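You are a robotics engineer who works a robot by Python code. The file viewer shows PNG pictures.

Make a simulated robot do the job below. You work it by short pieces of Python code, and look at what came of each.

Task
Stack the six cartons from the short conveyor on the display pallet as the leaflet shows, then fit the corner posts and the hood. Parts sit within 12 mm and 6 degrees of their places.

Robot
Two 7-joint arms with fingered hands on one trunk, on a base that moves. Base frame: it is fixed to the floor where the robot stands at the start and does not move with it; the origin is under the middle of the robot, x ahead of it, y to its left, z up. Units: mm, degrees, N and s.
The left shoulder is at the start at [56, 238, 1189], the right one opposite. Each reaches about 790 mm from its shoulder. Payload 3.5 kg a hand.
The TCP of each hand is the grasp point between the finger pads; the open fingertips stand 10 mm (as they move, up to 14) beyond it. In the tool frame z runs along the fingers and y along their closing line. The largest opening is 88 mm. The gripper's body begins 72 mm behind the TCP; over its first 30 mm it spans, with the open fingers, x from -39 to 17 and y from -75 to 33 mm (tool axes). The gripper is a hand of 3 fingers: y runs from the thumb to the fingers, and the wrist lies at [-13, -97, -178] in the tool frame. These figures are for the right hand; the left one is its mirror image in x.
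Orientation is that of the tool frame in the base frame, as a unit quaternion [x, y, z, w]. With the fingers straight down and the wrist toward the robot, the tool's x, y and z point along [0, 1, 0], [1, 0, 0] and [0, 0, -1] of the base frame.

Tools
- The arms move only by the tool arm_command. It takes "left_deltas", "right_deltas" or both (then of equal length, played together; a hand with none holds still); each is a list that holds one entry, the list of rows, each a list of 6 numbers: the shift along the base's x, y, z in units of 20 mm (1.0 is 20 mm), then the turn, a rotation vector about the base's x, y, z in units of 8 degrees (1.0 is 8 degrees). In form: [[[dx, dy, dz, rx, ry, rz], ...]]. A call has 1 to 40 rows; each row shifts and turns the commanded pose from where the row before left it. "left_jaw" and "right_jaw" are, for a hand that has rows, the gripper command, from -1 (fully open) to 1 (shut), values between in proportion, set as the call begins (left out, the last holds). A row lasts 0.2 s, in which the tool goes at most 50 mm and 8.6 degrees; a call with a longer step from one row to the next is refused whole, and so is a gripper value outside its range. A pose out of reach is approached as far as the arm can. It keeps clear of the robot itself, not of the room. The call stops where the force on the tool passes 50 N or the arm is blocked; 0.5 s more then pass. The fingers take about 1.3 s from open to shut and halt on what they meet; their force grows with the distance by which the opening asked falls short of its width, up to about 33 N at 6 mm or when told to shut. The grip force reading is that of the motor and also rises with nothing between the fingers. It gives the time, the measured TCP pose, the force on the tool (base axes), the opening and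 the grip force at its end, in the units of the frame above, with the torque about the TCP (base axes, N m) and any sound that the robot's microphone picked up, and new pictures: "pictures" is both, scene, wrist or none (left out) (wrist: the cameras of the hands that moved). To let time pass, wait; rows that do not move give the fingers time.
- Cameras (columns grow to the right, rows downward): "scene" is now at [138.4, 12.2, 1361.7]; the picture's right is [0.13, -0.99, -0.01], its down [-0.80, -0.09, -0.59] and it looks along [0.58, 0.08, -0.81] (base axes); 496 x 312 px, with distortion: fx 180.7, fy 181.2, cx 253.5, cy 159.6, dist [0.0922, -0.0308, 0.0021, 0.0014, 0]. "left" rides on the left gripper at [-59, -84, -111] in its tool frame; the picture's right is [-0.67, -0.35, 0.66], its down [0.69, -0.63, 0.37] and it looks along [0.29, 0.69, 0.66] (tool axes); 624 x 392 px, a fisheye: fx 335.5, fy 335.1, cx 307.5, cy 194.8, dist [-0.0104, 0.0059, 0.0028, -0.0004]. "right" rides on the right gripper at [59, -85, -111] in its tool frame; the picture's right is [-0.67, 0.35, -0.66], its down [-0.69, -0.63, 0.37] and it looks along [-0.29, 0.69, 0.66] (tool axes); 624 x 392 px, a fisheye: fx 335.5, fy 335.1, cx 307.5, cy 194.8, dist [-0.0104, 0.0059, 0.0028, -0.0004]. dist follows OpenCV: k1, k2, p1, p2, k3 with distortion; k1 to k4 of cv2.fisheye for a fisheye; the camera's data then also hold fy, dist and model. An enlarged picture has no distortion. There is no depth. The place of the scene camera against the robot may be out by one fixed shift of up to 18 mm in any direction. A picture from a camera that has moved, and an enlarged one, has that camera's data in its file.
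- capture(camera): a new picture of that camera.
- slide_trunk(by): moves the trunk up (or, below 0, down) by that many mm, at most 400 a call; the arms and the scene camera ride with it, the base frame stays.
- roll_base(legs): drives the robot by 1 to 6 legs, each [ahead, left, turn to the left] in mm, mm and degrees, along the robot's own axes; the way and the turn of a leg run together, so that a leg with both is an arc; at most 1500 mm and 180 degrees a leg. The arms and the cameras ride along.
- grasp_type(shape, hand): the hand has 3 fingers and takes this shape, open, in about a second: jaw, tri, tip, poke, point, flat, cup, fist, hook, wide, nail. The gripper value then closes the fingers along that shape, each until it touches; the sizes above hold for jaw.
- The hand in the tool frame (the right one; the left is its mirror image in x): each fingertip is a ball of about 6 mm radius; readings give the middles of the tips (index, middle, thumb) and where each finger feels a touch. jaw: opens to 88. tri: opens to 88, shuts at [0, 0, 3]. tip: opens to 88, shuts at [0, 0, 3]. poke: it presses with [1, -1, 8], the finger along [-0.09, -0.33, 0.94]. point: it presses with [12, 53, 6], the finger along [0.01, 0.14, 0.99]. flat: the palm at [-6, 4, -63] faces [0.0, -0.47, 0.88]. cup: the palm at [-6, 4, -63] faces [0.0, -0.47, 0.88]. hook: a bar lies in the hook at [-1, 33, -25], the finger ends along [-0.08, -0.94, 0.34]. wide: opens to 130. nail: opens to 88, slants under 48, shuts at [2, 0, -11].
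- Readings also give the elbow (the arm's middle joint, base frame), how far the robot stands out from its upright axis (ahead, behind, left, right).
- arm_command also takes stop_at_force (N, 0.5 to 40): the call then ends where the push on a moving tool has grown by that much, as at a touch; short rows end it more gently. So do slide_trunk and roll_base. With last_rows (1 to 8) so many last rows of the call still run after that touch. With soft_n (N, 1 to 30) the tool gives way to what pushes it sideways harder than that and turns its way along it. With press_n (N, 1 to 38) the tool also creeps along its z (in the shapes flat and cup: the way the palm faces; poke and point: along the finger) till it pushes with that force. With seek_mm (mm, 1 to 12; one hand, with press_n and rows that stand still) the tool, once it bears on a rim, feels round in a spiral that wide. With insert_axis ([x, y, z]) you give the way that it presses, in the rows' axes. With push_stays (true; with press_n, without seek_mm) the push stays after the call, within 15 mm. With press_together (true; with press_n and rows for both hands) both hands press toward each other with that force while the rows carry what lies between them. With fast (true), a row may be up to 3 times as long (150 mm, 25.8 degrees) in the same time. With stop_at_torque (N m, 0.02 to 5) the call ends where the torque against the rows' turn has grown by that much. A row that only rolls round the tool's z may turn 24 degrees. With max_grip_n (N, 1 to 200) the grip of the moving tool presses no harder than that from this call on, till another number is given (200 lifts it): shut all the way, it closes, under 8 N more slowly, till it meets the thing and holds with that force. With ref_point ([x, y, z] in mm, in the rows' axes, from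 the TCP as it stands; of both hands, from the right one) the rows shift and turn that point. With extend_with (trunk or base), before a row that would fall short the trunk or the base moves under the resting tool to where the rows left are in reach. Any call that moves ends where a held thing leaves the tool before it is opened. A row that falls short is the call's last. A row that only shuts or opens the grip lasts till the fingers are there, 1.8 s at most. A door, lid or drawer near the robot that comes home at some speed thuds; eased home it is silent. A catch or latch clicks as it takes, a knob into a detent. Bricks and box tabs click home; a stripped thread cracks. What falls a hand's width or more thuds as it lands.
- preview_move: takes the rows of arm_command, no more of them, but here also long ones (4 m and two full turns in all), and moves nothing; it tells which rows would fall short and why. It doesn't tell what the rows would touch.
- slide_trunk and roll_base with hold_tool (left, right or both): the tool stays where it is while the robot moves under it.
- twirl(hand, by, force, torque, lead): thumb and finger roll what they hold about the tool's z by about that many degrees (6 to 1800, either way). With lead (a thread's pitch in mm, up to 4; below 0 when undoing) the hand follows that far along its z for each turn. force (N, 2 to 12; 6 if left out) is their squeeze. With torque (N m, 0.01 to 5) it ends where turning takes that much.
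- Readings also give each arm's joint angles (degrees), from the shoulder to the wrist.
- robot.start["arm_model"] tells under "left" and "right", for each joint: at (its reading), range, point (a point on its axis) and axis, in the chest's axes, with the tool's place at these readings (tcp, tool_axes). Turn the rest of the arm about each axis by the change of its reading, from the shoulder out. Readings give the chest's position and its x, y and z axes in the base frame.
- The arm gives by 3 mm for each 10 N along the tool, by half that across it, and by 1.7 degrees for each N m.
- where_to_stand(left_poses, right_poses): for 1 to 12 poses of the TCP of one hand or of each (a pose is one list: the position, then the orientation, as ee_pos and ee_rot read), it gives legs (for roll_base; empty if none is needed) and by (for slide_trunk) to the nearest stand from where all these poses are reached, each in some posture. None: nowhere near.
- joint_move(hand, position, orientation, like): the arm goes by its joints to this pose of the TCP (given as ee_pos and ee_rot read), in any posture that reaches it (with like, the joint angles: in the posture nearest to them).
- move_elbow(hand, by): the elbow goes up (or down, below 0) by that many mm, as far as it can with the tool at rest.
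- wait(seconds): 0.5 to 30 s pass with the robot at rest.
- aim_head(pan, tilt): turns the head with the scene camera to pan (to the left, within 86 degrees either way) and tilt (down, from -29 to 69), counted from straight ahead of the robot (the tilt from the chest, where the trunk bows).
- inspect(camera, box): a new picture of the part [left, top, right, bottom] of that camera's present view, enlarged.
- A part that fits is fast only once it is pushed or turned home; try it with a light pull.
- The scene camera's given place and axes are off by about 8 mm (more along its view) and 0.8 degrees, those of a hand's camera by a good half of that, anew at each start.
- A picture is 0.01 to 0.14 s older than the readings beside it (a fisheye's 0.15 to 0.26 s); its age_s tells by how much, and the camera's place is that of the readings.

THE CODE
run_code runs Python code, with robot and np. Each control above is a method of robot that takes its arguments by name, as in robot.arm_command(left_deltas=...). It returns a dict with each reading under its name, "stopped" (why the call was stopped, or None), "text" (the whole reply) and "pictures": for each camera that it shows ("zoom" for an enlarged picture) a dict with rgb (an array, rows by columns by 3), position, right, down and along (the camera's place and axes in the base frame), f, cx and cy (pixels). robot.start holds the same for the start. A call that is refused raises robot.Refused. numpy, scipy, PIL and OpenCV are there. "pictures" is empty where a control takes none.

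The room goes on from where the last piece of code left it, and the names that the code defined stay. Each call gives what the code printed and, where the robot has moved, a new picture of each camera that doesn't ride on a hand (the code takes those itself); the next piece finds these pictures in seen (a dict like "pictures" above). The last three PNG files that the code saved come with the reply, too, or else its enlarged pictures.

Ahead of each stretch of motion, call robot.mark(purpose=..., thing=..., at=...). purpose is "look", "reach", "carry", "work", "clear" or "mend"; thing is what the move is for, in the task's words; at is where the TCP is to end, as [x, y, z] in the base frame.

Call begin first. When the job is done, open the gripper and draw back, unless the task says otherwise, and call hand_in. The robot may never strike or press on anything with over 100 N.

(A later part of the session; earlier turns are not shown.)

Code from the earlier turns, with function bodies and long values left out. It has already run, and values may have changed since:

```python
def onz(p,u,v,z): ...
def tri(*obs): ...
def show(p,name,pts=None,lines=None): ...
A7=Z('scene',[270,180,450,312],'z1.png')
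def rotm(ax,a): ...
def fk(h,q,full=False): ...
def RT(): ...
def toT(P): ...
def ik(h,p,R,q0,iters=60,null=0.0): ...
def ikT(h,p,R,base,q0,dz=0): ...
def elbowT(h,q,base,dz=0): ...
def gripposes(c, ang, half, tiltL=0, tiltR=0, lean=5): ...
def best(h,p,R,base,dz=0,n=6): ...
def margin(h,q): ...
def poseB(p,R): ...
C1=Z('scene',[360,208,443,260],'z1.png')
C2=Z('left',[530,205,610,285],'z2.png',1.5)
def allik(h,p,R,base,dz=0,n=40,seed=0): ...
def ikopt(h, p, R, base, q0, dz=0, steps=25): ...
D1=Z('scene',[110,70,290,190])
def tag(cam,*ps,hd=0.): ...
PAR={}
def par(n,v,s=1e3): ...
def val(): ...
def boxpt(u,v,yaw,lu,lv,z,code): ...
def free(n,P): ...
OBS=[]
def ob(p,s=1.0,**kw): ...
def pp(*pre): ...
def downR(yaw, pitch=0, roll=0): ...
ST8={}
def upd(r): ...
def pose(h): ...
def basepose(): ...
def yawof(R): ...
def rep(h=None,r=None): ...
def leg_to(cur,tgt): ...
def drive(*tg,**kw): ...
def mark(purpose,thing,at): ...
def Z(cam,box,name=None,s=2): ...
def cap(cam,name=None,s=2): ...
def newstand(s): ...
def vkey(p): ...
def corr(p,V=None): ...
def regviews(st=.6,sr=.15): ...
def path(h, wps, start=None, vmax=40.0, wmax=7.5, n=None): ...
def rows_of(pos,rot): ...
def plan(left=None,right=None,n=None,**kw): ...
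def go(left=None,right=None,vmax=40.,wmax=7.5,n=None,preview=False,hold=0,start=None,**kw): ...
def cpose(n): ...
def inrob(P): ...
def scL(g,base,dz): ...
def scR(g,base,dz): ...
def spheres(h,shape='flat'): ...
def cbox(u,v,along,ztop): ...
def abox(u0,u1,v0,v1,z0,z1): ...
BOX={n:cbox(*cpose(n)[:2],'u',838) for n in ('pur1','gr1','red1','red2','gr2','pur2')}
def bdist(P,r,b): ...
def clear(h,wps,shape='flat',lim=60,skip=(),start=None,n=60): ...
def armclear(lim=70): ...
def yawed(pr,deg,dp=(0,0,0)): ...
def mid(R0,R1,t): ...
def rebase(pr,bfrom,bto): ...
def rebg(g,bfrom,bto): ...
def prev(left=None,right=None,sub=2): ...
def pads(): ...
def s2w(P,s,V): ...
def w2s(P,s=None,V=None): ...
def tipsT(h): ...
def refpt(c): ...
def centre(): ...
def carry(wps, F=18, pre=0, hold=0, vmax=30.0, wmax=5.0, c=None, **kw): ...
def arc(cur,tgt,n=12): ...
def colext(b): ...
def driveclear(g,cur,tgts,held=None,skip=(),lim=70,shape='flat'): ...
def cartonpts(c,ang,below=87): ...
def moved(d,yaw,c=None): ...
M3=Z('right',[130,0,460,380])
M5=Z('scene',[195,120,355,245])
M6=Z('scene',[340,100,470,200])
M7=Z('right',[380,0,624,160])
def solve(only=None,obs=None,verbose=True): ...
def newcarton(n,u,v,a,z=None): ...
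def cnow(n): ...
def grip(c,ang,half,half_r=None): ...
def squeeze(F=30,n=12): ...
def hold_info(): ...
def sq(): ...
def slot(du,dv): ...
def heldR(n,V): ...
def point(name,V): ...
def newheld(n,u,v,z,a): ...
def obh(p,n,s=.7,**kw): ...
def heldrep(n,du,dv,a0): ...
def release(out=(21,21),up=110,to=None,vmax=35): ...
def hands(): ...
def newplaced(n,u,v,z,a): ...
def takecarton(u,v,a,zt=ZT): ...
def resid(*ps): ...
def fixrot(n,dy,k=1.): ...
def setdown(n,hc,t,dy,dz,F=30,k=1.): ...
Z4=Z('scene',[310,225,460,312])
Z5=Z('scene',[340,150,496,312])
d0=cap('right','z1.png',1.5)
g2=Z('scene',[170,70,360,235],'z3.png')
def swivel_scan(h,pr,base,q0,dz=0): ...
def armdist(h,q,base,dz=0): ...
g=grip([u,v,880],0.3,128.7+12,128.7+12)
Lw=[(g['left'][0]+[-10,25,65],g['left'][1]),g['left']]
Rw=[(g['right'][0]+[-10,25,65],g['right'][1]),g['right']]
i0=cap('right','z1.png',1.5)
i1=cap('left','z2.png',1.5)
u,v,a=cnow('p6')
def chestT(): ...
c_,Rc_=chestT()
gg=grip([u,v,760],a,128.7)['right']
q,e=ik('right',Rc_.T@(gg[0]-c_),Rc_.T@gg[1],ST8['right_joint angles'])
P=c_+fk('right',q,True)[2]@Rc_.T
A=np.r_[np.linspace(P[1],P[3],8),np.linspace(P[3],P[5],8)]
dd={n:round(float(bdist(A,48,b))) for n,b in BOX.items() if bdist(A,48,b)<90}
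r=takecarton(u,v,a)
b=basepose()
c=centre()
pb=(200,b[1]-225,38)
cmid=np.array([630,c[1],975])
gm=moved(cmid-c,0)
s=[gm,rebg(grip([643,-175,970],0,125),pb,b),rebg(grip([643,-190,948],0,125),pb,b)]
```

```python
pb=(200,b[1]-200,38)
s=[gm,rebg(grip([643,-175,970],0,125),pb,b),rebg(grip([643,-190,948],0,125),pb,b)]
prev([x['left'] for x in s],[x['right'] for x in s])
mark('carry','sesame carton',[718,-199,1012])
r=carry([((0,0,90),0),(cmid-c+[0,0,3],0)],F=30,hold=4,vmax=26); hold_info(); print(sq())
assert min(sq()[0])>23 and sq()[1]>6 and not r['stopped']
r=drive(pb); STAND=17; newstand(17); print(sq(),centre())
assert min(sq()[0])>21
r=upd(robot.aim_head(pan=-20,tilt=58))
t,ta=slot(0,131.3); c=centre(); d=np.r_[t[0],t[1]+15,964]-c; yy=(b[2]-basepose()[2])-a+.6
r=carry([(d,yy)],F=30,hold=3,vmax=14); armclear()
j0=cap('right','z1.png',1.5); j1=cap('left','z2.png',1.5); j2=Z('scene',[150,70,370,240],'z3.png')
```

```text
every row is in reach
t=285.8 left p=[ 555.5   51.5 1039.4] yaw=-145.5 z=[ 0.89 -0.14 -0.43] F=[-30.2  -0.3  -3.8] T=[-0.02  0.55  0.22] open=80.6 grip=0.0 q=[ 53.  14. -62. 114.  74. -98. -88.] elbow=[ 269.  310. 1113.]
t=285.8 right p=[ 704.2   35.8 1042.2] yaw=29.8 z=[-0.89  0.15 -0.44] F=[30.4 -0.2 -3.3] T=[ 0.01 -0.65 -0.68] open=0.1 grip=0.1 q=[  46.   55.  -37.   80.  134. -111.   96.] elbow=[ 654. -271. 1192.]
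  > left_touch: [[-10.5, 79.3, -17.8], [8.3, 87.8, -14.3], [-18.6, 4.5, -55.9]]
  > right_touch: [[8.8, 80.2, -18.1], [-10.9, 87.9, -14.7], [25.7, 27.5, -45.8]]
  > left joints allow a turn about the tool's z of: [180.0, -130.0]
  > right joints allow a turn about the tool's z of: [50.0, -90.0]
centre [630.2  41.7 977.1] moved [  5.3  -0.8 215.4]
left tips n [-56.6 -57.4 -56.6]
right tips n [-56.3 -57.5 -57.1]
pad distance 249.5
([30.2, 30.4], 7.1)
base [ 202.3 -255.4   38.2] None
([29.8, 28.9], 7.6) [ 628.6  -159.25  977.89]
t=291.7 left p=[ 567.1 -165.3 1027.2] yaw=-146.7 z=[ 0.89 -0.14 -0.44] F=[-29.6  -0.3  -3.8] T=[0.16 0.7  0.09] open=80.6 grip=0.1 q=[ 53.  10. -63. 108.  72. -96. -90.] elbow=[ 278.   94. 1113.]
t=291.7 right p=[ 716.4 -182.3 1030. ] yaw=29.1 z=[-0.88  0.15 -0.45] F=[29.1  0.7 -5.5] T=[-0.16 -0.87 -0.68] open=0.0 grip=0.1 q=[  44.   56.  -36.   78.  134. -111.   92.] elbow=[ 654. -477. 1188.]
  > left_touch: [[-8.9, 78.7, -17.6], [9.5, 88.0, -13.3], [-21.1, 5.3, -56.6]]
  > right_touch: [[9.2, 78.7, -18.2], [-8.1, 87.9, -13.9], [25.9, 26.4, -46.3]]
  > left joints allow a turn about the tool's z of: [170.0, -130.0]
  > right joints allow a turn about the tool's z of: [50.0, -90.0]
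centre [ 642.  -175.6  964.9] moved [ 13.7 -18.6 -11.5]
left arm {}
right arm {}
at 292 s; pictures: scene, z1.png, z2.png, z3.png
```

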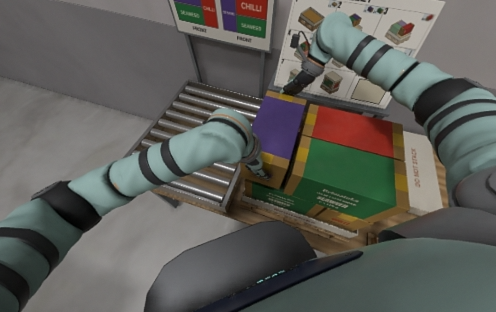

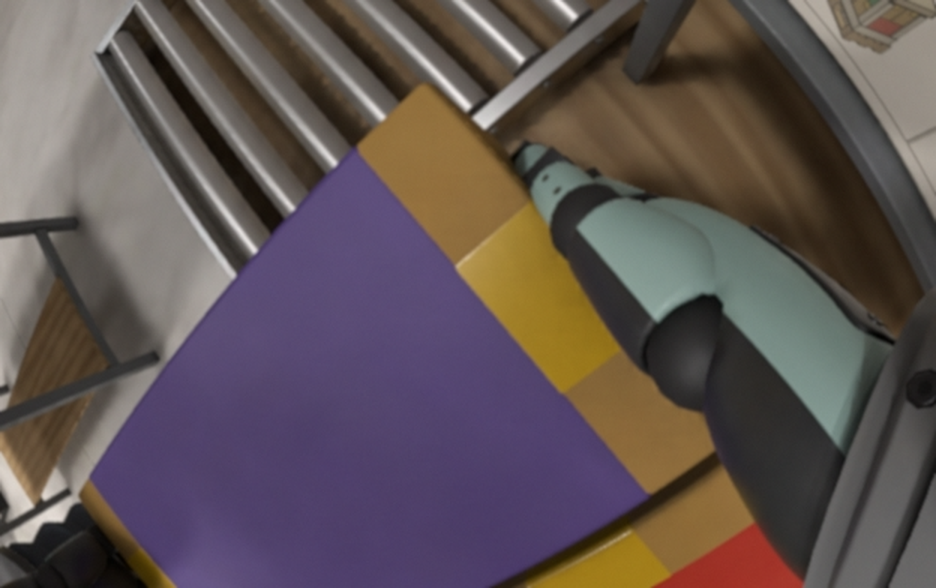

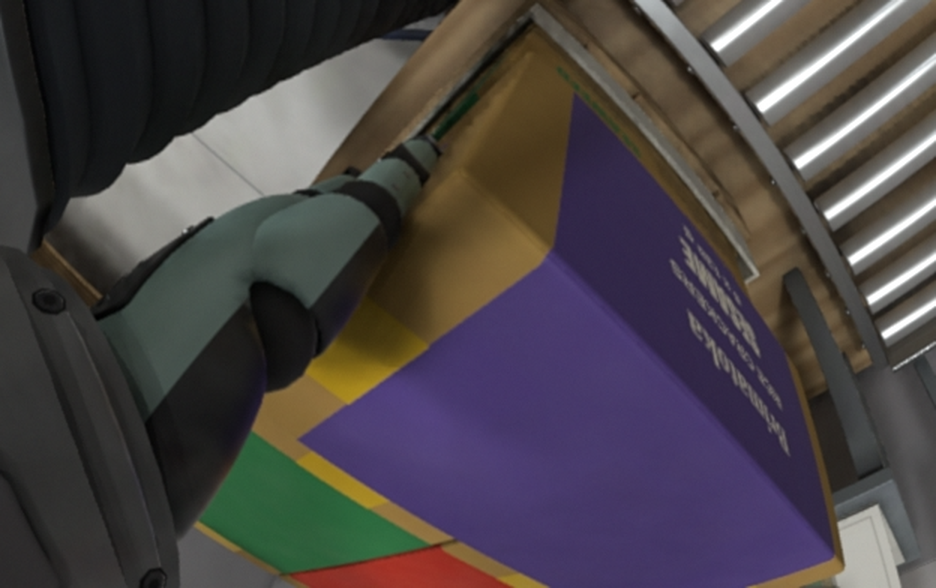

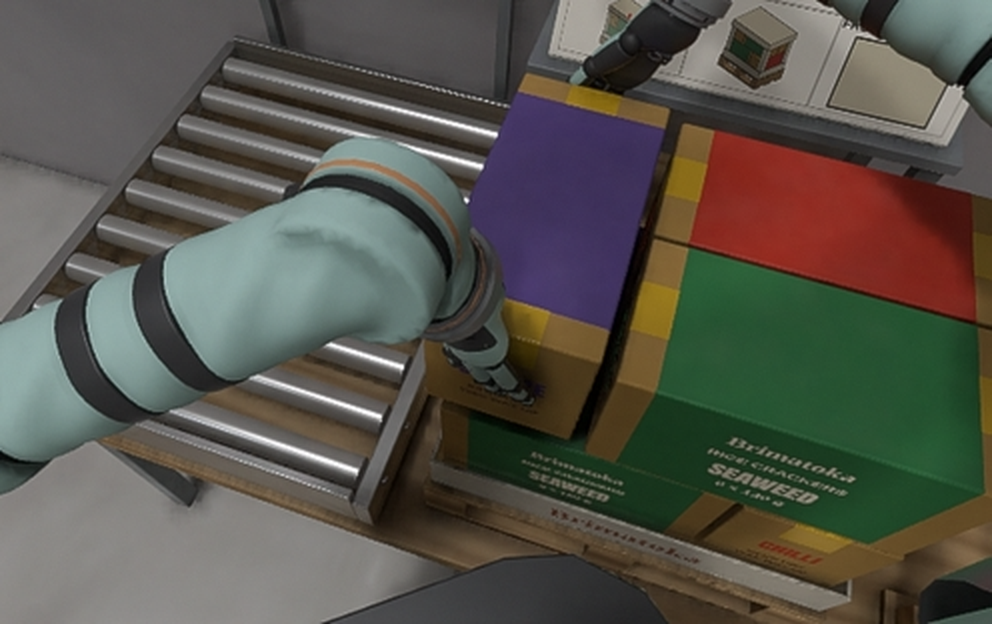

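```python
newheld('H6',643,-175,900,0)
obh(j0,'H6',BL_l=(356,146),BR_l=(651,495),FL_l=(88,480)); obh(j0,'HE',FL_l=(754,524))
obh(j1,'H6',FL_l=(551,252),FR_l=(297,438),BL_l=(835,556),FL_lb=(576,94)); ob(j1,.8,tray_FL=(539,3),tray_BL=(759,274)); obh(j1,'HD',BR_l=(199,521))
obh(j2,'H6',BL_l=(518,92),BR_l=(665,128),FR_l=(611,331)); obh(j2,'H6',1.,FR_b=(571,440),FL_b=(425,393)); obh(j2,'HE',FL_l=(714,130),BL_l=(972,196),FR_l=(690,243),BR_l=(976,321)); obh(j2,'HD',FL_l=(689,247),FR_l=(656,394),BR_l=(982,494),FR_lb=(616,463))
ob(j2,.7,tray_FL=(432,461),tray_FR=(851,596))
regviews(); solve(verbose=False); heldrep('HD',-65.5,-65.5,-90); heldrep('HE',65.5,-65.5,-90); hc,t,dy=heldrep('H6',0,131.3,0); resid(j0,j1,j2)
dz=hc[2]-888; print('gap',dz)
assert abs(dy)<3 and np.linalg.norm(t-hc[:2])<24 and 5<dz<30
r=setdown('H6',hc,t+[0,0],dy,dz+2)
if sq()[1]<4: r=squeeze(7,9)
k0=cap('right','z1.png',1.5); k1=cap('left','z2.png',1.5); k2=Z('scene',[150,70,370,240],'z3.png')
```

```text
HDu=577.6±0.7, HDv=-384.0±0.7, HDz=888.1±0.7, HDa=-90.0±0.1, HDp=-0.0±0.1, HDr=0.1±0.1, s17u=1.4±0.9, s17v=-0.5±1.1, s17a=0.1±0.1
bottom middle [ 576.1 -384.1  888.1] target [ 575.9 -387. ] shift [-0.2 -2.8] yaw fix 0.22
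HEu=707.4±0.8, HEv=-383.0±0.8, HEz=889.3±0.8, HEa=-90.0±0.2, HEp=0.1±0.1, HEr=0.0±0.1, s17u=1.4±0.9, s17v=-0.5±1.1, s17a=0.1±0.1
bottom middle [ 705.8 -383.3  889.3] target [ 706.9 -386.7] shift [ 1.1 -3.5] yaw fix 0.22
s17u=1.4±0.9, s17v=-0.5±1.1, s17a=0.1±0.1, H6u=644.7±0.9, H6v=-175.9±0.8, H6z=900.9±0.9, H6a=0.3±0.2, H6p=0.2±0.2, H6r=0.6±0.3
bottom middle [ 643.4 -176.1  900.9] target [ 641.1 -190. ] shift [ -2.4 -13.9] yaw fix -0.09
right HE.FL.l [10. -8.]; left H6.FL.lb [-3. -4.]; left tray.FL [-7.  5.]; left HD.BR.l [-43. -32.]; scene tray.FR [-1.  4.]; 
gap 12.871698300343041
shift [ -2.6 -13.2  -0. ] rot [-0.61 -0.15 -0.09]
t=293.8 left p=[ 563.9 -176.2 1013.5] yaw=-146.9 z=[ 0.89 -0.15 -0.44] F=[-29.2   1.6   2.7] T=[ 0.38  0.92 -0.04] open=80.6 grip=0.1 q=[ 52.   8. -65. 107.  70. -94. -90.] elbow=[ 279.   82. 1107.]
t=293.8 right p=[ 713.9 -194.7 1015.9] yaw=28.3 z=[-0.88  0.15 -0.45] F=[30.3 -0.8 -1.7] T=[-0.11 -1.03 -0.65] open=80.6 grip=0.1 q=[  42.   57.  -36.   79.  132. -110.   91.] elbow=[ 646. -487. 1182.]
  > left_touch: [[-9.5, 78.5, -17.1], [9.8, 86.8, -13.6], [-22.0, 3.6, -56.0]]
  > right_touch: [[9.6, 79.1, -18.8], [-9.3, 86.7, -12.8], [26.5, 26.0, -46.4]]
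  > left joints allow a turn about the tool's z of: [160.0, -130.0]
  > right joints allow a turn about the tool's z of: [50.0, -90.0]
centre [ 639.3 -187.4  951.4] moved [ -2.7 -11.8 -13.5]
([29.3, 30.3], -1.0) [-29.37   0.05   2.18] [30.43  0.17 -1.86]
t=296.1 left p=[ 558.2 -175.7 1014.1] yaw=-144.6 z=[ 0.89 -0.15 -0.42] F=[-8.2 -1.9 -0.3] T=[-0.08  0.45 -0.05] open=0.0 grip=0.0 q=[ 51.  10. -65. 109.  68. -93. -91.] elbow=[ 269.   90. 1102.]
t=296.1 right p=[ 717.9 -194.5 1015.2] yaw=30.7 z=[-0.89  0.13 -0.44] F=[7.5 1.1 0.9] T=[ 0.09 -0.52 -0.15] open=0.0 grip=0.1 q=[  43.   56.  -36.   76.  134. -111.   89.] elbow=[ 651. -483. 1184.]
  > left_touch: [[-9.6, 77.5, -15.9], [9.1, 86.0, -11.8], -]
  > right_touch: [[9.3, 64.4, -21.4], [-9.9, 84.8, -10.8], -]
  > left joints allow a turn about the tool's z of: [160.0, -130.0]
  > right joints allow a turn about the tool's z of: [50.0, -90.0]
left tips n [-52.6 -53.1 -57.3]
right tips n [-51.9 -51.3 -58. ]
pad distance 259.2
at 296 s; pictures: scene, z1.png, z2.png, z3.png
```

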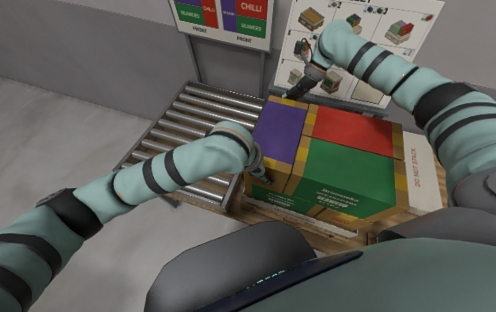

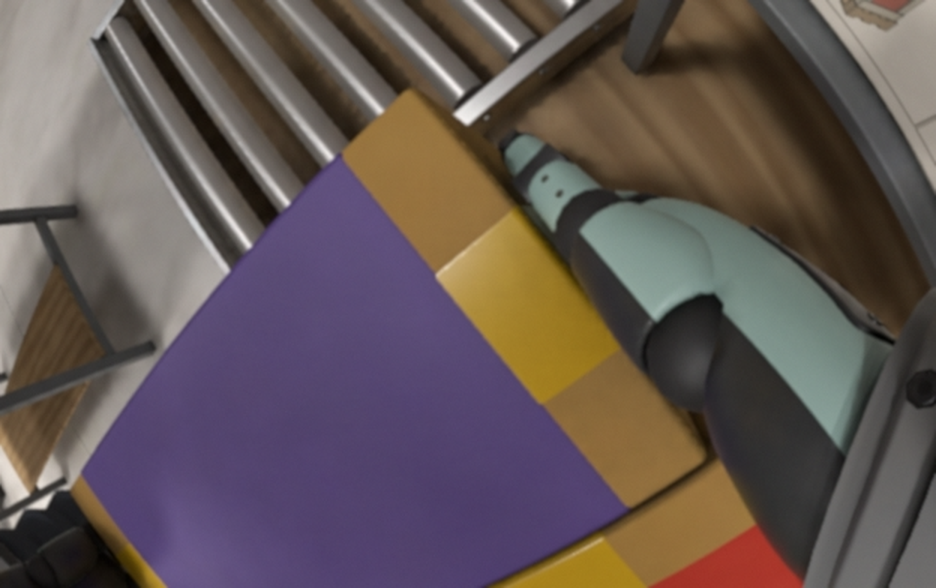

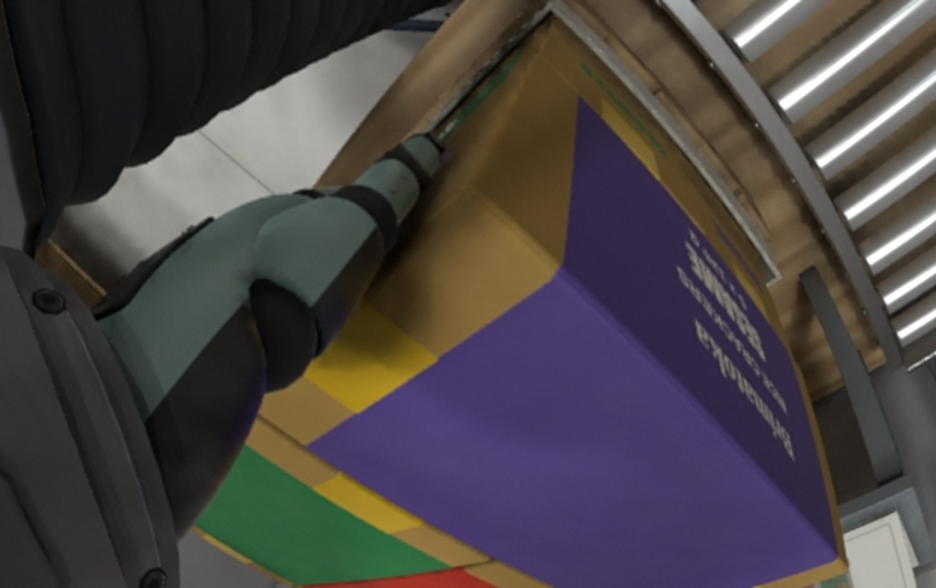

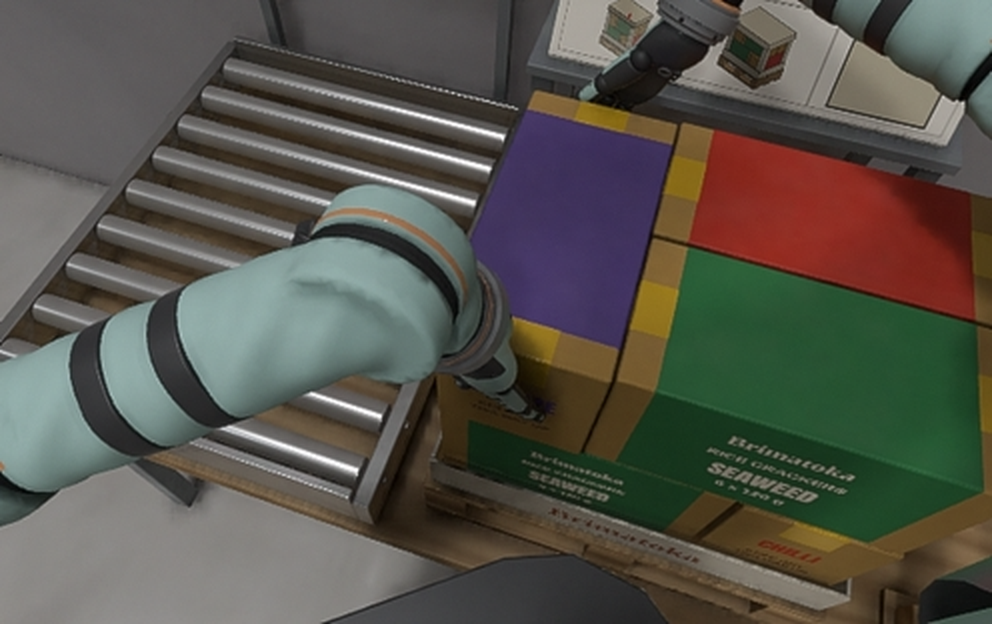

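```python
OBS[:]=[o for o in OBS if not (o[0] is j1 and o[1] in ('HD.BR.l','tray.FL'))]
newplaced('HF',642,-190,888,0)
obh(k0,'HF',BL_l=(339,152),BR_l=(631,510),FL_l=(80,472)); obh(k0,'HE',FL_l=(756,524))
obh(k1,'HF',FL_l=(562,267),FR_l=(306,446),BL_l=(840,556),FL_lb=(579,96)); ob(k1,.8,tray_BL=(780,276))
obh(k2,'HF',BL_l=(527,109),BR_l=(672,145),FR_l=(620,349)); obh(k2,'HE',FL_l=(713,130),BL_l=(970,196),FR_l=(689,243),BR_l=(975,321)); obh(k2,'HD',FL_l=(688,247),FR_l=(656,394),BR_l=(982,494),FR_lb=(616,463)); ob(k2,.7,tray_FL=(432,461))
regviews(); solve(verbose=False); hc,t,dy=heldrep('HF',0,131.3,0); resid(k0,k1,k2); pp('t','d','L','W')
V=val()
def intray(P): return rotm([0,0,1],-np.radians(V['ta']))@(np.array(P)-[V['tu'],V['tv'],0])
for n in ('HP1','HB','HC','HD','HE','HF'):
    P=np.array([intray(point(f'{n}.{k}',V)) for k in ('FL','FR','BL','BR')]); print(n,'u',P[:,0].min().round(1),P[:,0].max().round(1),'v',P[:,1].min().round(1),P[:,1].max().round(1),'top',P[0,2].round(1))
print('inner wall',V['tlu']/2-4,V['tlv']/2-4,'deck',V['dlu']/2,V['dlv']/2)
```

```text
s17u=1.7±0.7, s17v=0.2±1.0, s17a=0.0±0.1, HFu=640.7±0.8, HFv=-187.2±0.7, HFz=888.8±0.8, HFa=0.3±0.2, HFp=-0.0±0.1, HFr=-0.0±0.1
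bottom middle [ 639.  -187.6  888.8] target [ 640.6 -190.3] shift [ 1.6 -2.7] yaw fix -0.09
left HF.FL.l [1. 5.]; 
L=257.2±0.5, W=126.2±0.3, tu=642.7±0.6, tv=-321.2±0.6, ta=0.2±0.1, tlu=281.5±0.5, tlv=412.3±0.6, tz=773.0±0.6, tzb=710.7±0.9, Ll=205.2±0.3, Wl=126.1±0.2, dlu=265.0±1.0, dlv=394.9±1.0, dz=742.5±0.9
HP1 u 0.5 129.8 v -65.3 193.5 top 885.1
HB u -129.7 -2.4 v -61.1 196.7 top 884.6
HC u -130.3 128.3 v -195.4 -66.5 top 884.3
HD u -129.3 -2.0 v -191.1 66.7 top 1025.8
HE u 0.6 128.0 v -190.7 67.2 top 1027.2
HF u -130.4 127.0 v 70.8 197.3 top 1026.3
inner wall 136.73942699745535 202.16596191331638 deck 132.5087929712286 197.43287153247638
at 296 s; pictures: none, as the robot has not moved
```

```python
r=carry([((1.6,-3.3,0.5),0)],F=12,hold=3,vmax=1.2)
r=squeeze(6,5)
k3=Z('scene',[150,70,370,240])
mark('clear','sesame carton',pose('right')[0]+[15,0,115])
r=release(out=(15,15),up=115)
BOX['F']=cbox(642,-190,'u',1027)
l0=cap('right','z1.png',1.5); l1=cap('left','z2.png',1.5); l2=Z('scene',[200,80,440,250],'z3.png')
```

```text
t=298.4 left p=[ 561.1 -176.9 1014.1] yaw=-144.7 z=[ 0.89 -0.15 -0.42] F=[-13.8   2.9   1. ] T=[ 0.02  0.5  -0.16] open=0.0 grip=0.0 q=[ 52.   9. -65. 108.  68. -93. -91.] elbow=[ 273.   88. 1102.]
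t=298.4 right p=[ 716.1 -195.4 1014.8] yaw=30.6 z=[-0.89  0.14 -0.43] F=[12.1  0.7  0.8] T=[ 0.06 -0.34 -0.27] open=0.0 grip=0.1 q=[  42.   56.  -36.   76.  135. -111.   89.] elbow=[ 645. -482. 1182.]
  > left_touch: [[-9.4, 78.5, -16.7], [9.1, 87.6, -12.9], [-18.9, 4.3, -55.0]]
  > right_touch: [[10.3, 79.8, -18.1], [-9.4, 87.8, -14.6], [27.3, 26.1, -46.1]]
  > left joints allow a turn about the tool's z of: [160.0, -130.0]
  > right joints allow a turn about the tool's z of: [50.0, -90.0]
centre [ 638.8 -188.1  950.3] moved [ 0.4 -1.2 -0.4]
t=299.9 left p=[ 561.8 -177.7 1014.1] yaw=-144.6 z=[ 0.9  -0.15 -0.42] F=[-5.9  0.1 -0.3] T=[-0.02  0.17  0.01] open=0.0 grip=0.1 q=[ 51.   9. -66. 108.  68. -93. -90.] elbow=[ 273.   86. 1101.]
t=299.9 right p=[ 718.6 -196.9 1014.6] yaw=31.0 z=[-0.89  0.13 -0.43] F=[6.7 0.5 1.4] T=[ 0.07 -0.41 -0.09] open=80.6 grip=0.0 q=[  42.   56.  -36.   76.  135. -111.   88.] elbow=[ 651. -484. 1184.]
  > left_touch: [[-10.3, 79.9, -17.2], [9.2, 86.7, -13.9], [-18.1, 4.2, -55.1]]
  > right_touch: [[10.0, 77.8, -16.1], [-9.1, 74.3, -18.4], [28.4, 26.1, -43.4]]
  > left joints allow a turn about the tool's z of: [160.0, -130.0]
  > right joints allow a turn about the tool's z of: [50.0, -90.0]
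left tips n [-58.  -55.4 -57.2]
right tips n [-55.6 -54.9 -56.2]
pad distance 255.5
t=302.4 left p=[ 549.9 -178.5 1130.7] yaw=-143.9 z=[ 0.9  -0.15 -0.41] F=[ 0.4 -0.1  1. ] T=[ 0.04 -0.04 -0.01] open=80.8 grip=0.1 q=[  69.   12.  -59.  117.   87. -103.  -74.] elbow=[ 318.  112. 1190.]
t=302.4 right p=[ 731.2 -197.1 1129.6] yaw=31.8 z=[-0.9   0.13 -0.42] F=[-0.  -0.4 -0.6] T=[ 0.03  0.03 -0.03] open=80.6 grip=0.0 q=[  55.   64.  -41.   77.  152. -121.   99.] elbow=[ 669. -483. 1254.]
  > left joints allow a turn about the tool's z of: [130.0, -120.0]
  > right joints allow a turn about the tool's z of: [20.0, -70.0]
off target {'left': array([ 3.1, -0.7,  1.6]), 'right': array([-2.4, -0.4,  0. ])}
at 302 s; pictures: scene, z1.png, z2.png, z3.png
```

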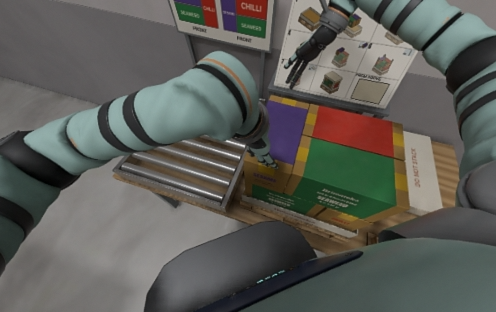

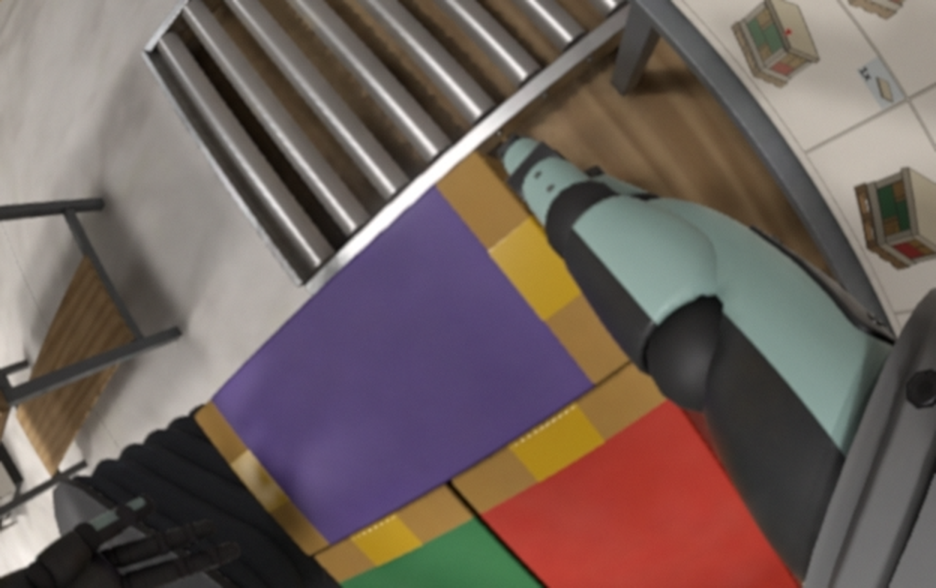

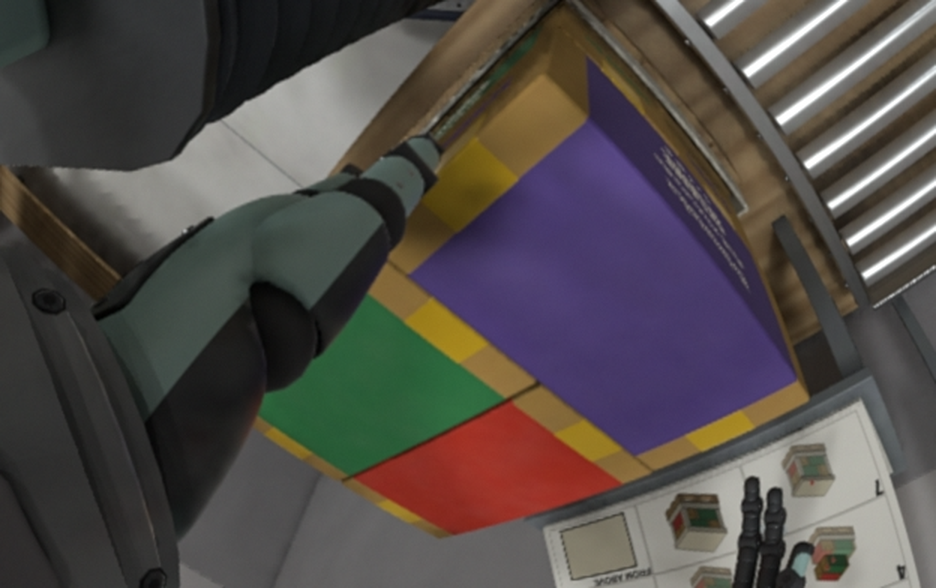

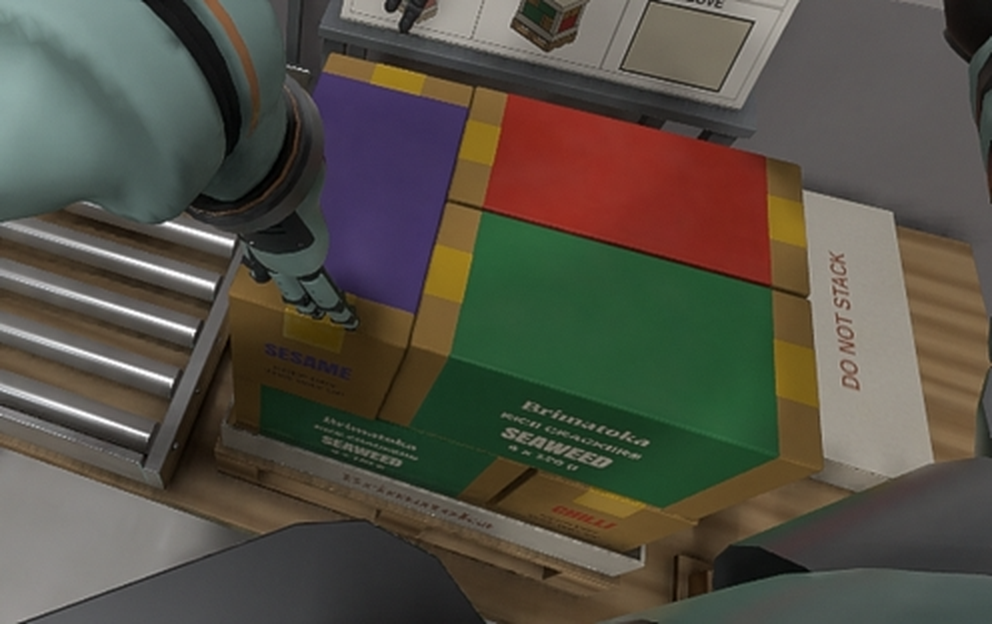

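```python
q=corr(C2); print('wall',[onz(q,*x,773).round(1) for x in ((474,474),(452,441),(445,461),(780,0),(736,0))])
q=corr(M3); print('wall M3',[intray(onz(q,*x,773)).round(1) for x in ((255,655),(268,657),(531,1092),(533,1083),(853,65),(853,77))])
for z in (742.5,746): print(z,[intray(onz(q,*x,z)).round(1) for x in ((314,653),(860,135),(566,1043))],[intray(onz(corr(M5),*x,z)).round(1) for x in ((189,228),(627,84),(289,538),(810,325))])
par('pleg',45);par('pz',950)
for i in range(4): par(f'post{i}u',500);par(f'post{i}v',-640-82*i);par(f'post{i}a',0,5)
_point5=point
def point(name,V):
    if isinstance(name,str) and name.startswith('post'):
        n,k=name.split('.')[:2]; loc={'OC':(0,0),'UE':(1,0),'VE':(0,-1)}[k]
        return np.array([V[n+'u'],V[n+'v'],V['pz']])+rotm([0,0,1],np.radians(V[n+'a']))@np.array([loc[0],loc[1],0])*V['pleg']
    return _point5(name,V)
ob(C1,.6,post0_UE=(99,219),post0_OC=(225,319),post0_VE=(335,283),post1_UE=(292,161),post1_OC=(427,252),post1_VE=(527,219),post2_UE=(471,107),post2_OC=(611,192),post2_VE=(704,161),post3_UE=(637,58),post3_OC=(781,137),post3_VE=(868,108))
ob(g2,1.,post0_UE=(803,246),post0_OC=(840,284),post0_VE=(888,266),post1_UE=(886,212),post1_OC=(927,249),post1_VE=(970,232),post2_UE=(963,182))
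ob(d0,1.,post0_UE=(838,104),post0_OC=(890,183))
regviews(); solve(verbose=False); pp('post','pleg','pz'); resid(C1,g2,d0)
q=corr(C1); z=PAR['pz'][0]; print(onz(q,99,219,z),onz(q,107,214,z),onz(q,335,283,z),onz(q,326,272,z))
show(Z4,'z1.png'); show(M6,'z2.png'); show(M7,'z3.png')
```

```text
wall [array([ 501. , -115.3,  773. ]), array([ 504.9, -118.9,  773. ]), array([ 504.4, -115.6,  773. ]), array([ 500.8, -199.6,  773. ]), array([ 504.8, -198.1,  773. ])]
wall M3 [array([141.2, 206.5, 773. ]), array([134.9, 199.7, 773. ]), array([-138.7,  207.1,  773. ]), array([-135.4,  202.9,  773. ]), array([ 142.1, -206.3,  773. ]), array([ 138.4, -203.6,  773. ])]
742.5 [array([131.8, 196.7, 742.5]), array([ 132. , -197.3,  742.5]), array([-133.1,  196.5,  742.5])] [array([131.1, 197.8, 742.5]), array([ 133.4, -197.8,  742.5]), array([-124.8,  199.4,  742.5]), array([-124.2, -197.8,  742.5])]
746 [array([130.2, 193.9, 746. ]), array([ 130.4, -196.7,  746. ]), array([-132.4,  193.6,  746. ])] [array([128.6, 197.8, 746. ]), array([ 130.8, -195.5,  746. ]), array([-125.9,  199.4,  746. ]), array([-125.3, -195.5,  746. ])]
pleg=44.5±0.3, pz=939.2±1.3, post0u=513.7±1.0, post0v=-652.2±1.5, post0a=-1.0±0.8, post1u=514.2±1.2, post1v=-737.4±1.9, post1a=-0.1±0.8, post2u=514.6±1.3, post2v=-821.6±2.2, post2a=-0.1±0.9, post3u=514.5±1.4, post3v=-905.1±2.4, post3a=0.1±1.0
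right H4.BL.l [ 2. -4.]; right H4.BR.l [ 5. -2.]; 
[ 558.19 -653.25  939.18] [ 559.11 -657.65  939.18] [ 513.54 -696.98  939.18] [ 517.85 -698.89  939.18]
at 302 s; pictures: z1.png, z2.png, z3.png
```

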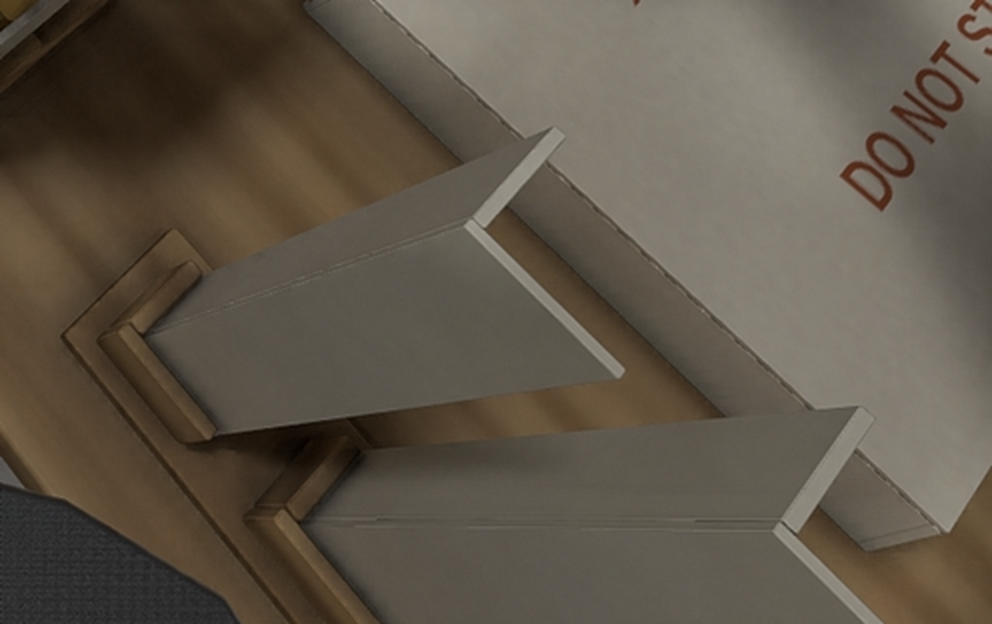

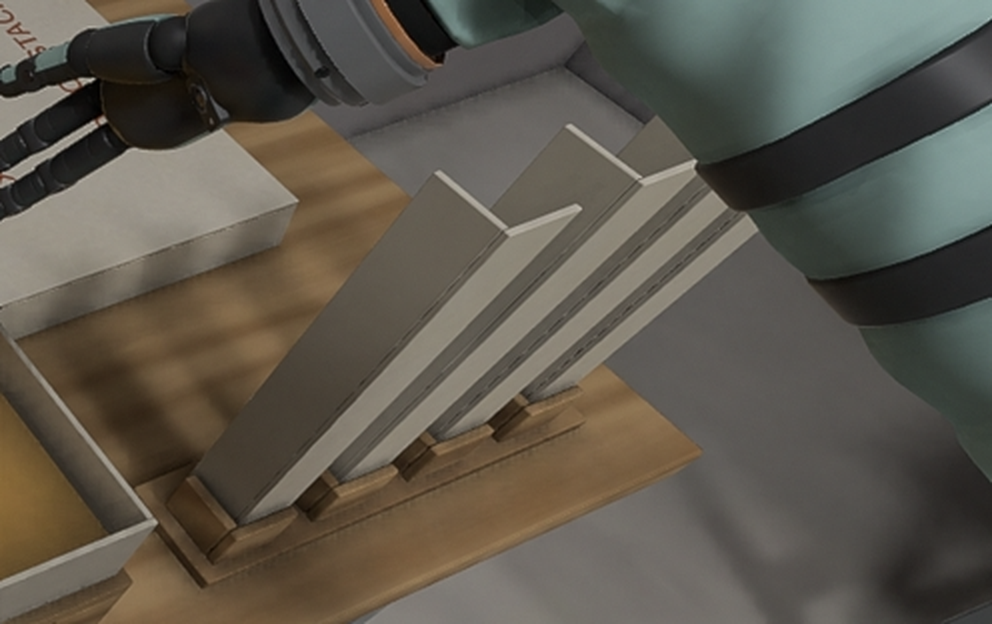

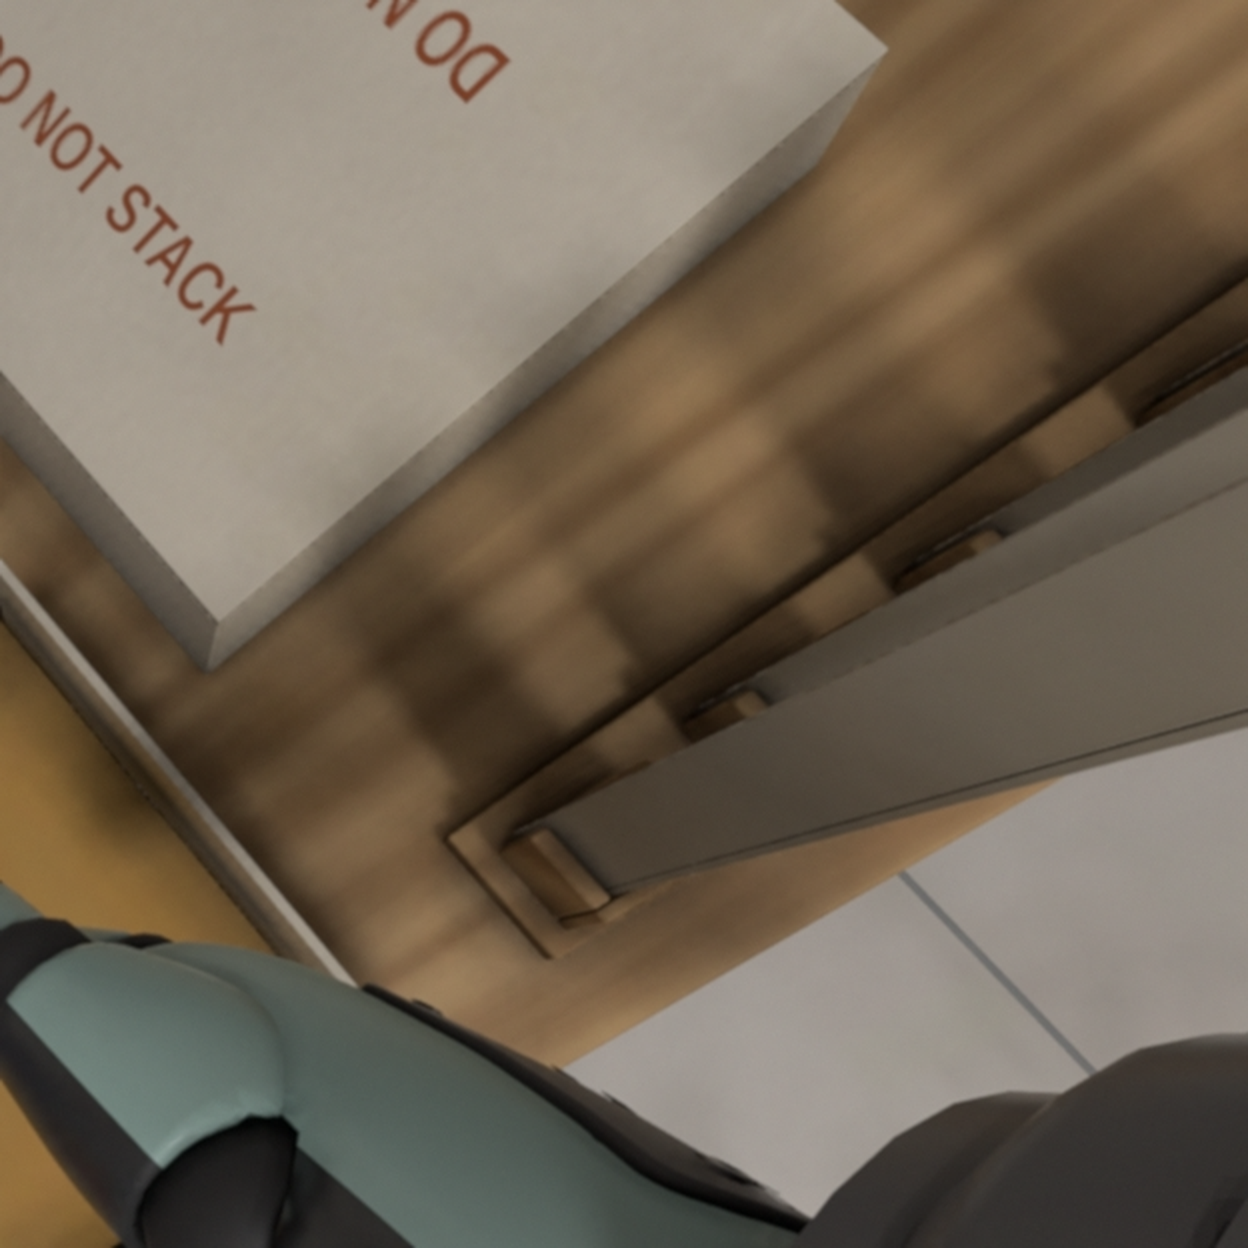

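```python
ob(Z4,.6,post0_UE=(556,126),post0_OC=(465,226),post0_VE=(618,378),post1_UE=(861,406),post1_OC=(775,532),hood_FL_b=(303,8),hood_FR=(948,533),hood_FR_b=(866,551))
ob(M6,.7,post0_UE=(435,173),post0_OC=(508,237),post0_VE=(583,208),post1_UE=(565,127),post1_OC=(643,185),hood_FR=(299,201),hood_FR_b=(280,246),tray_FR=(157,523))
ob(M7,.7,hood_FL=(218,621),hood_FL_b=(207,672),hood_FR=(889,49),hood_FR_b=(816,167))
regviews(); solve(verbose=False); pp('post','pleg','pz','hood','ztab'); resid(Z4,M6,M7)
def chest_of(base,dz=0):
    Rb=rotm([0,0,1],np.radians(base[2])); x=5-.23*dz; pitch=5.84-.042*dz
    return np.array([base[0],base[1],0])+Rb@np.array([x,0,1185.3+dz]),Rb@rotm([0,1,0],np.radians(pitch))
def sc(h,p,yaw,base,dz=100):
    rel=((yaw-base[2])+150)%360-150
    q,e=ikopt(h,np.array(p,float),downR(yaw),base,[35,25,-20,90,80,-110,np.clip(50-rel*(1 if h=='right' else -1),-150,160)],dz,steps=6)
    return (round(min(margin(h,q),q[3]-15)) if e<1 else -round(e)),q.round(0)
jobs=dict(BL=[([516,-677,930],0),([755,-120,1035],-90),([755,-120,1105],-90)],
  BR180=[([516,-762,930],0),([778,-498,1035],180),([778,-498,1105],180)],BR90=[([540,-739,930],-90),([755,-521,1035],90),([755,-521,1105],90)],
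  FL=[([516,-846,930],0),([508,-145,1035],0),([508,-145,1105],0)],FR=[([516,-930,930],0),([531,-521,1035],90),([531,-521,1105],90)])
for k,ps in jobs.items():
    res=[]
    for u0 in (60,130,200):
      for v0 in range(-800,201,100):
        for hd in (-20,0,20,40):
            base=(u0,v0,hd); sh=chest_of(base,100)[0]+rotm([0,0,1],np.radians(hd))@[40,-240,0]
            s=[sc('right',p,y,base)[0] if np.linalg.norm(sh-np.array(p))<760 else -99 for p,y in ps]; res.append((min(s),min(s[1:]),s[0],base))
    print(k,'both',sorted(res,key=lambda x:-x[0])[:3]); print('   place',sorted(res,key=lambda x:-x[1])[:4]); print('   pick',sorted(res,key=lambda x:-x[2])[:3])
```

```text
hoodu=934.4±1.4, hoodv=-746.8±1.4, hooda=0.2±0.1, hoodL=416.6±1.4, hoodW=287.3±0.9, hoodz=668.3±1.4, ztab=614.6±1.8, pleg=44.4±0.2, pz=940.4±0.8, post0u=513.4±0.9, post0v=-651.5±1.0, post0a=-0.3±0.5, post1u=513.9±1.0, post1v=-736.0±1.2, post1a=0.2±0.6, post2u=514.4±1.2, post2v=-820.2±1.5, post2a=-0.1±0.9, post3u=514.4±1.3, post3v=-903.5±1.7, post3a=0.1±1.0
scene hood.FL.b [5. 3.]; scene hood.FR.b [-17. -18.]; scene hood.FR.b [-12.   1.]; right hood.FL.b [ 1. -4.]; right hood.FR [ 3. -1.]; right hood.FR.b [-28.  13.]; 
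BL both [(23, 23, 33, (130, 0, 40)), (20, 20, 38, (60, -100, 40)), (16, 16, 26, (130, -200, 40))]
   place [(23, 23, 33, (130, 0, 40)), (20, 20, 38, (60, -100, 40)), (-99, 20, -99, (60, 200, 20)), (16, 16, 26, (130, -200, 40))]
   pick [(-75, -75, 63, (200, -100, -20)), (-66, -66, 61, (130, -100, 0)), (-99, -99, 60, (60, -300, -20))]
BR180 both [(-19, -19, -19, (200, -500, 20)), (-23, -23, 33, (130, -100, 40)), (-29, -29, 27, (200, -200, 40))]
   place [(-34, -10, -34, (200, 0, 40)), (-19, -19, -19, (200, -500, 20)), (-23, -23, 33, (130, -100, 40)), (-52, -29, -52, (200, -600, 40))]
   pick [(-139, -139, 60, (200, -200, -20)), (-99, -99, 58, (60, -400, -20)), (-188, -188, 58, (60, -200, 0))]
BR90 both [(31, 31, 31, (60, -300, 40)), (28, 28, 34, (200, -200, 0)), (27, 27, 39, (130, -200, 20))]
   place [(-39, 54, -39, (200, -700, 40)), (-6, 54, -6, (200, -600, 20)), (-79, 52, -79, (200, -800, 40)), (-24, 51, -24, (130, -700, 40))]
   pick [(-22, -22, 57, (130, -100, 20)), (-52, -52, 56, (60, -100, 40)), (-66, -66, 56, (130, -100, 0))]
FL both [(31, 36, 31, (60, -200, 0)), (28, 28, 38, (60, -400, 20)), (23, 23, 62, (60, -300, 0))]
   place [(-99, 43, -99, (60, 200, -20)), (-99, 39, -99, (60, 0, -20)), (-99, 38, -99, (60, 100, -20)), (31, 36, 31, (60, -200, 0))]
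   pick [(23, 23, 62, (60, -300, 0)), (-124, -124, 60, (60, -400, -20)), (8, 8, 60, (200, -200, 0))]
FR both [(47, 47, 47, (60, -500, 0)), (40, 40, 64, (60, -400, 0)), (39, 39, 42, (60, -400, -20))]
   place [(7, 54, 7, (60, -800, 40)), (18, 51, 18, (60, -700, 20)), (47, 47, 47, (60, -500, 0)), (23, 45, 23, (130, -600, 0))]
   pick [(40, 40, 64, (60, -400, 0)), (28, 28, 62, (60, -500, -20)), (39, 39, 62, (130, -400, -20))]
at 302 s; pictures: none, as the robot has not moved
```

```python
for k in ('hood.FL','hood.FL.b','hood.FR','hood.FR.b','hood.BL','hood.BR'):
    o=[(corr(p),u,v) for p,n,u,v,s in OBS if isinstance(n,str) and n==k]; print(k,len(o),tri(*o))
print('table',tri((corr(M6),701,455),(corr(A7),862,480)), 'rack',tri((corr(M6),205,586),(corr(Z4),62,337),(corr(M7),550,957)))
show(Z5,'z1.png'); show(D1,'z2.png')
```

```text
hood.FL 6 (array([ 728.2, -605.9,  662.9]), [0.5, 2.3, 0.5, 2.1, 2.9, 0.5])
hood.FL.b 4 (array([ 722.7, -601.8,  617.7]), [0.5, 0.5, 0.7, 0.3])
hood.FR 6 (array([ 727.4, -890.6,  668.3]), [1.3, 1.0, 1.3, 0.7, 0.1, 0.2])
hood.FR.b 5 (array([ 722.5, -896.5,  618.9]), [0.9, 0.2, 1.1, 0.6, 0.5])
hood.BL 3 (array([1141.4, -603.5,  669.2]), [1.0, 1.5, 0.5])
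hood.BR 3 (array([1143.3, -888.6,  668.4]), [0.2, 0.5, 0.6])
table (array([  446.1, -1027.8,   624.3]), [0.8, 0.8]) rack (array([ 496.4, -633.5,  621.9]), [0.4, 0.6, 0.3])
at 302 s; pictures: z1.png, z2.png
```

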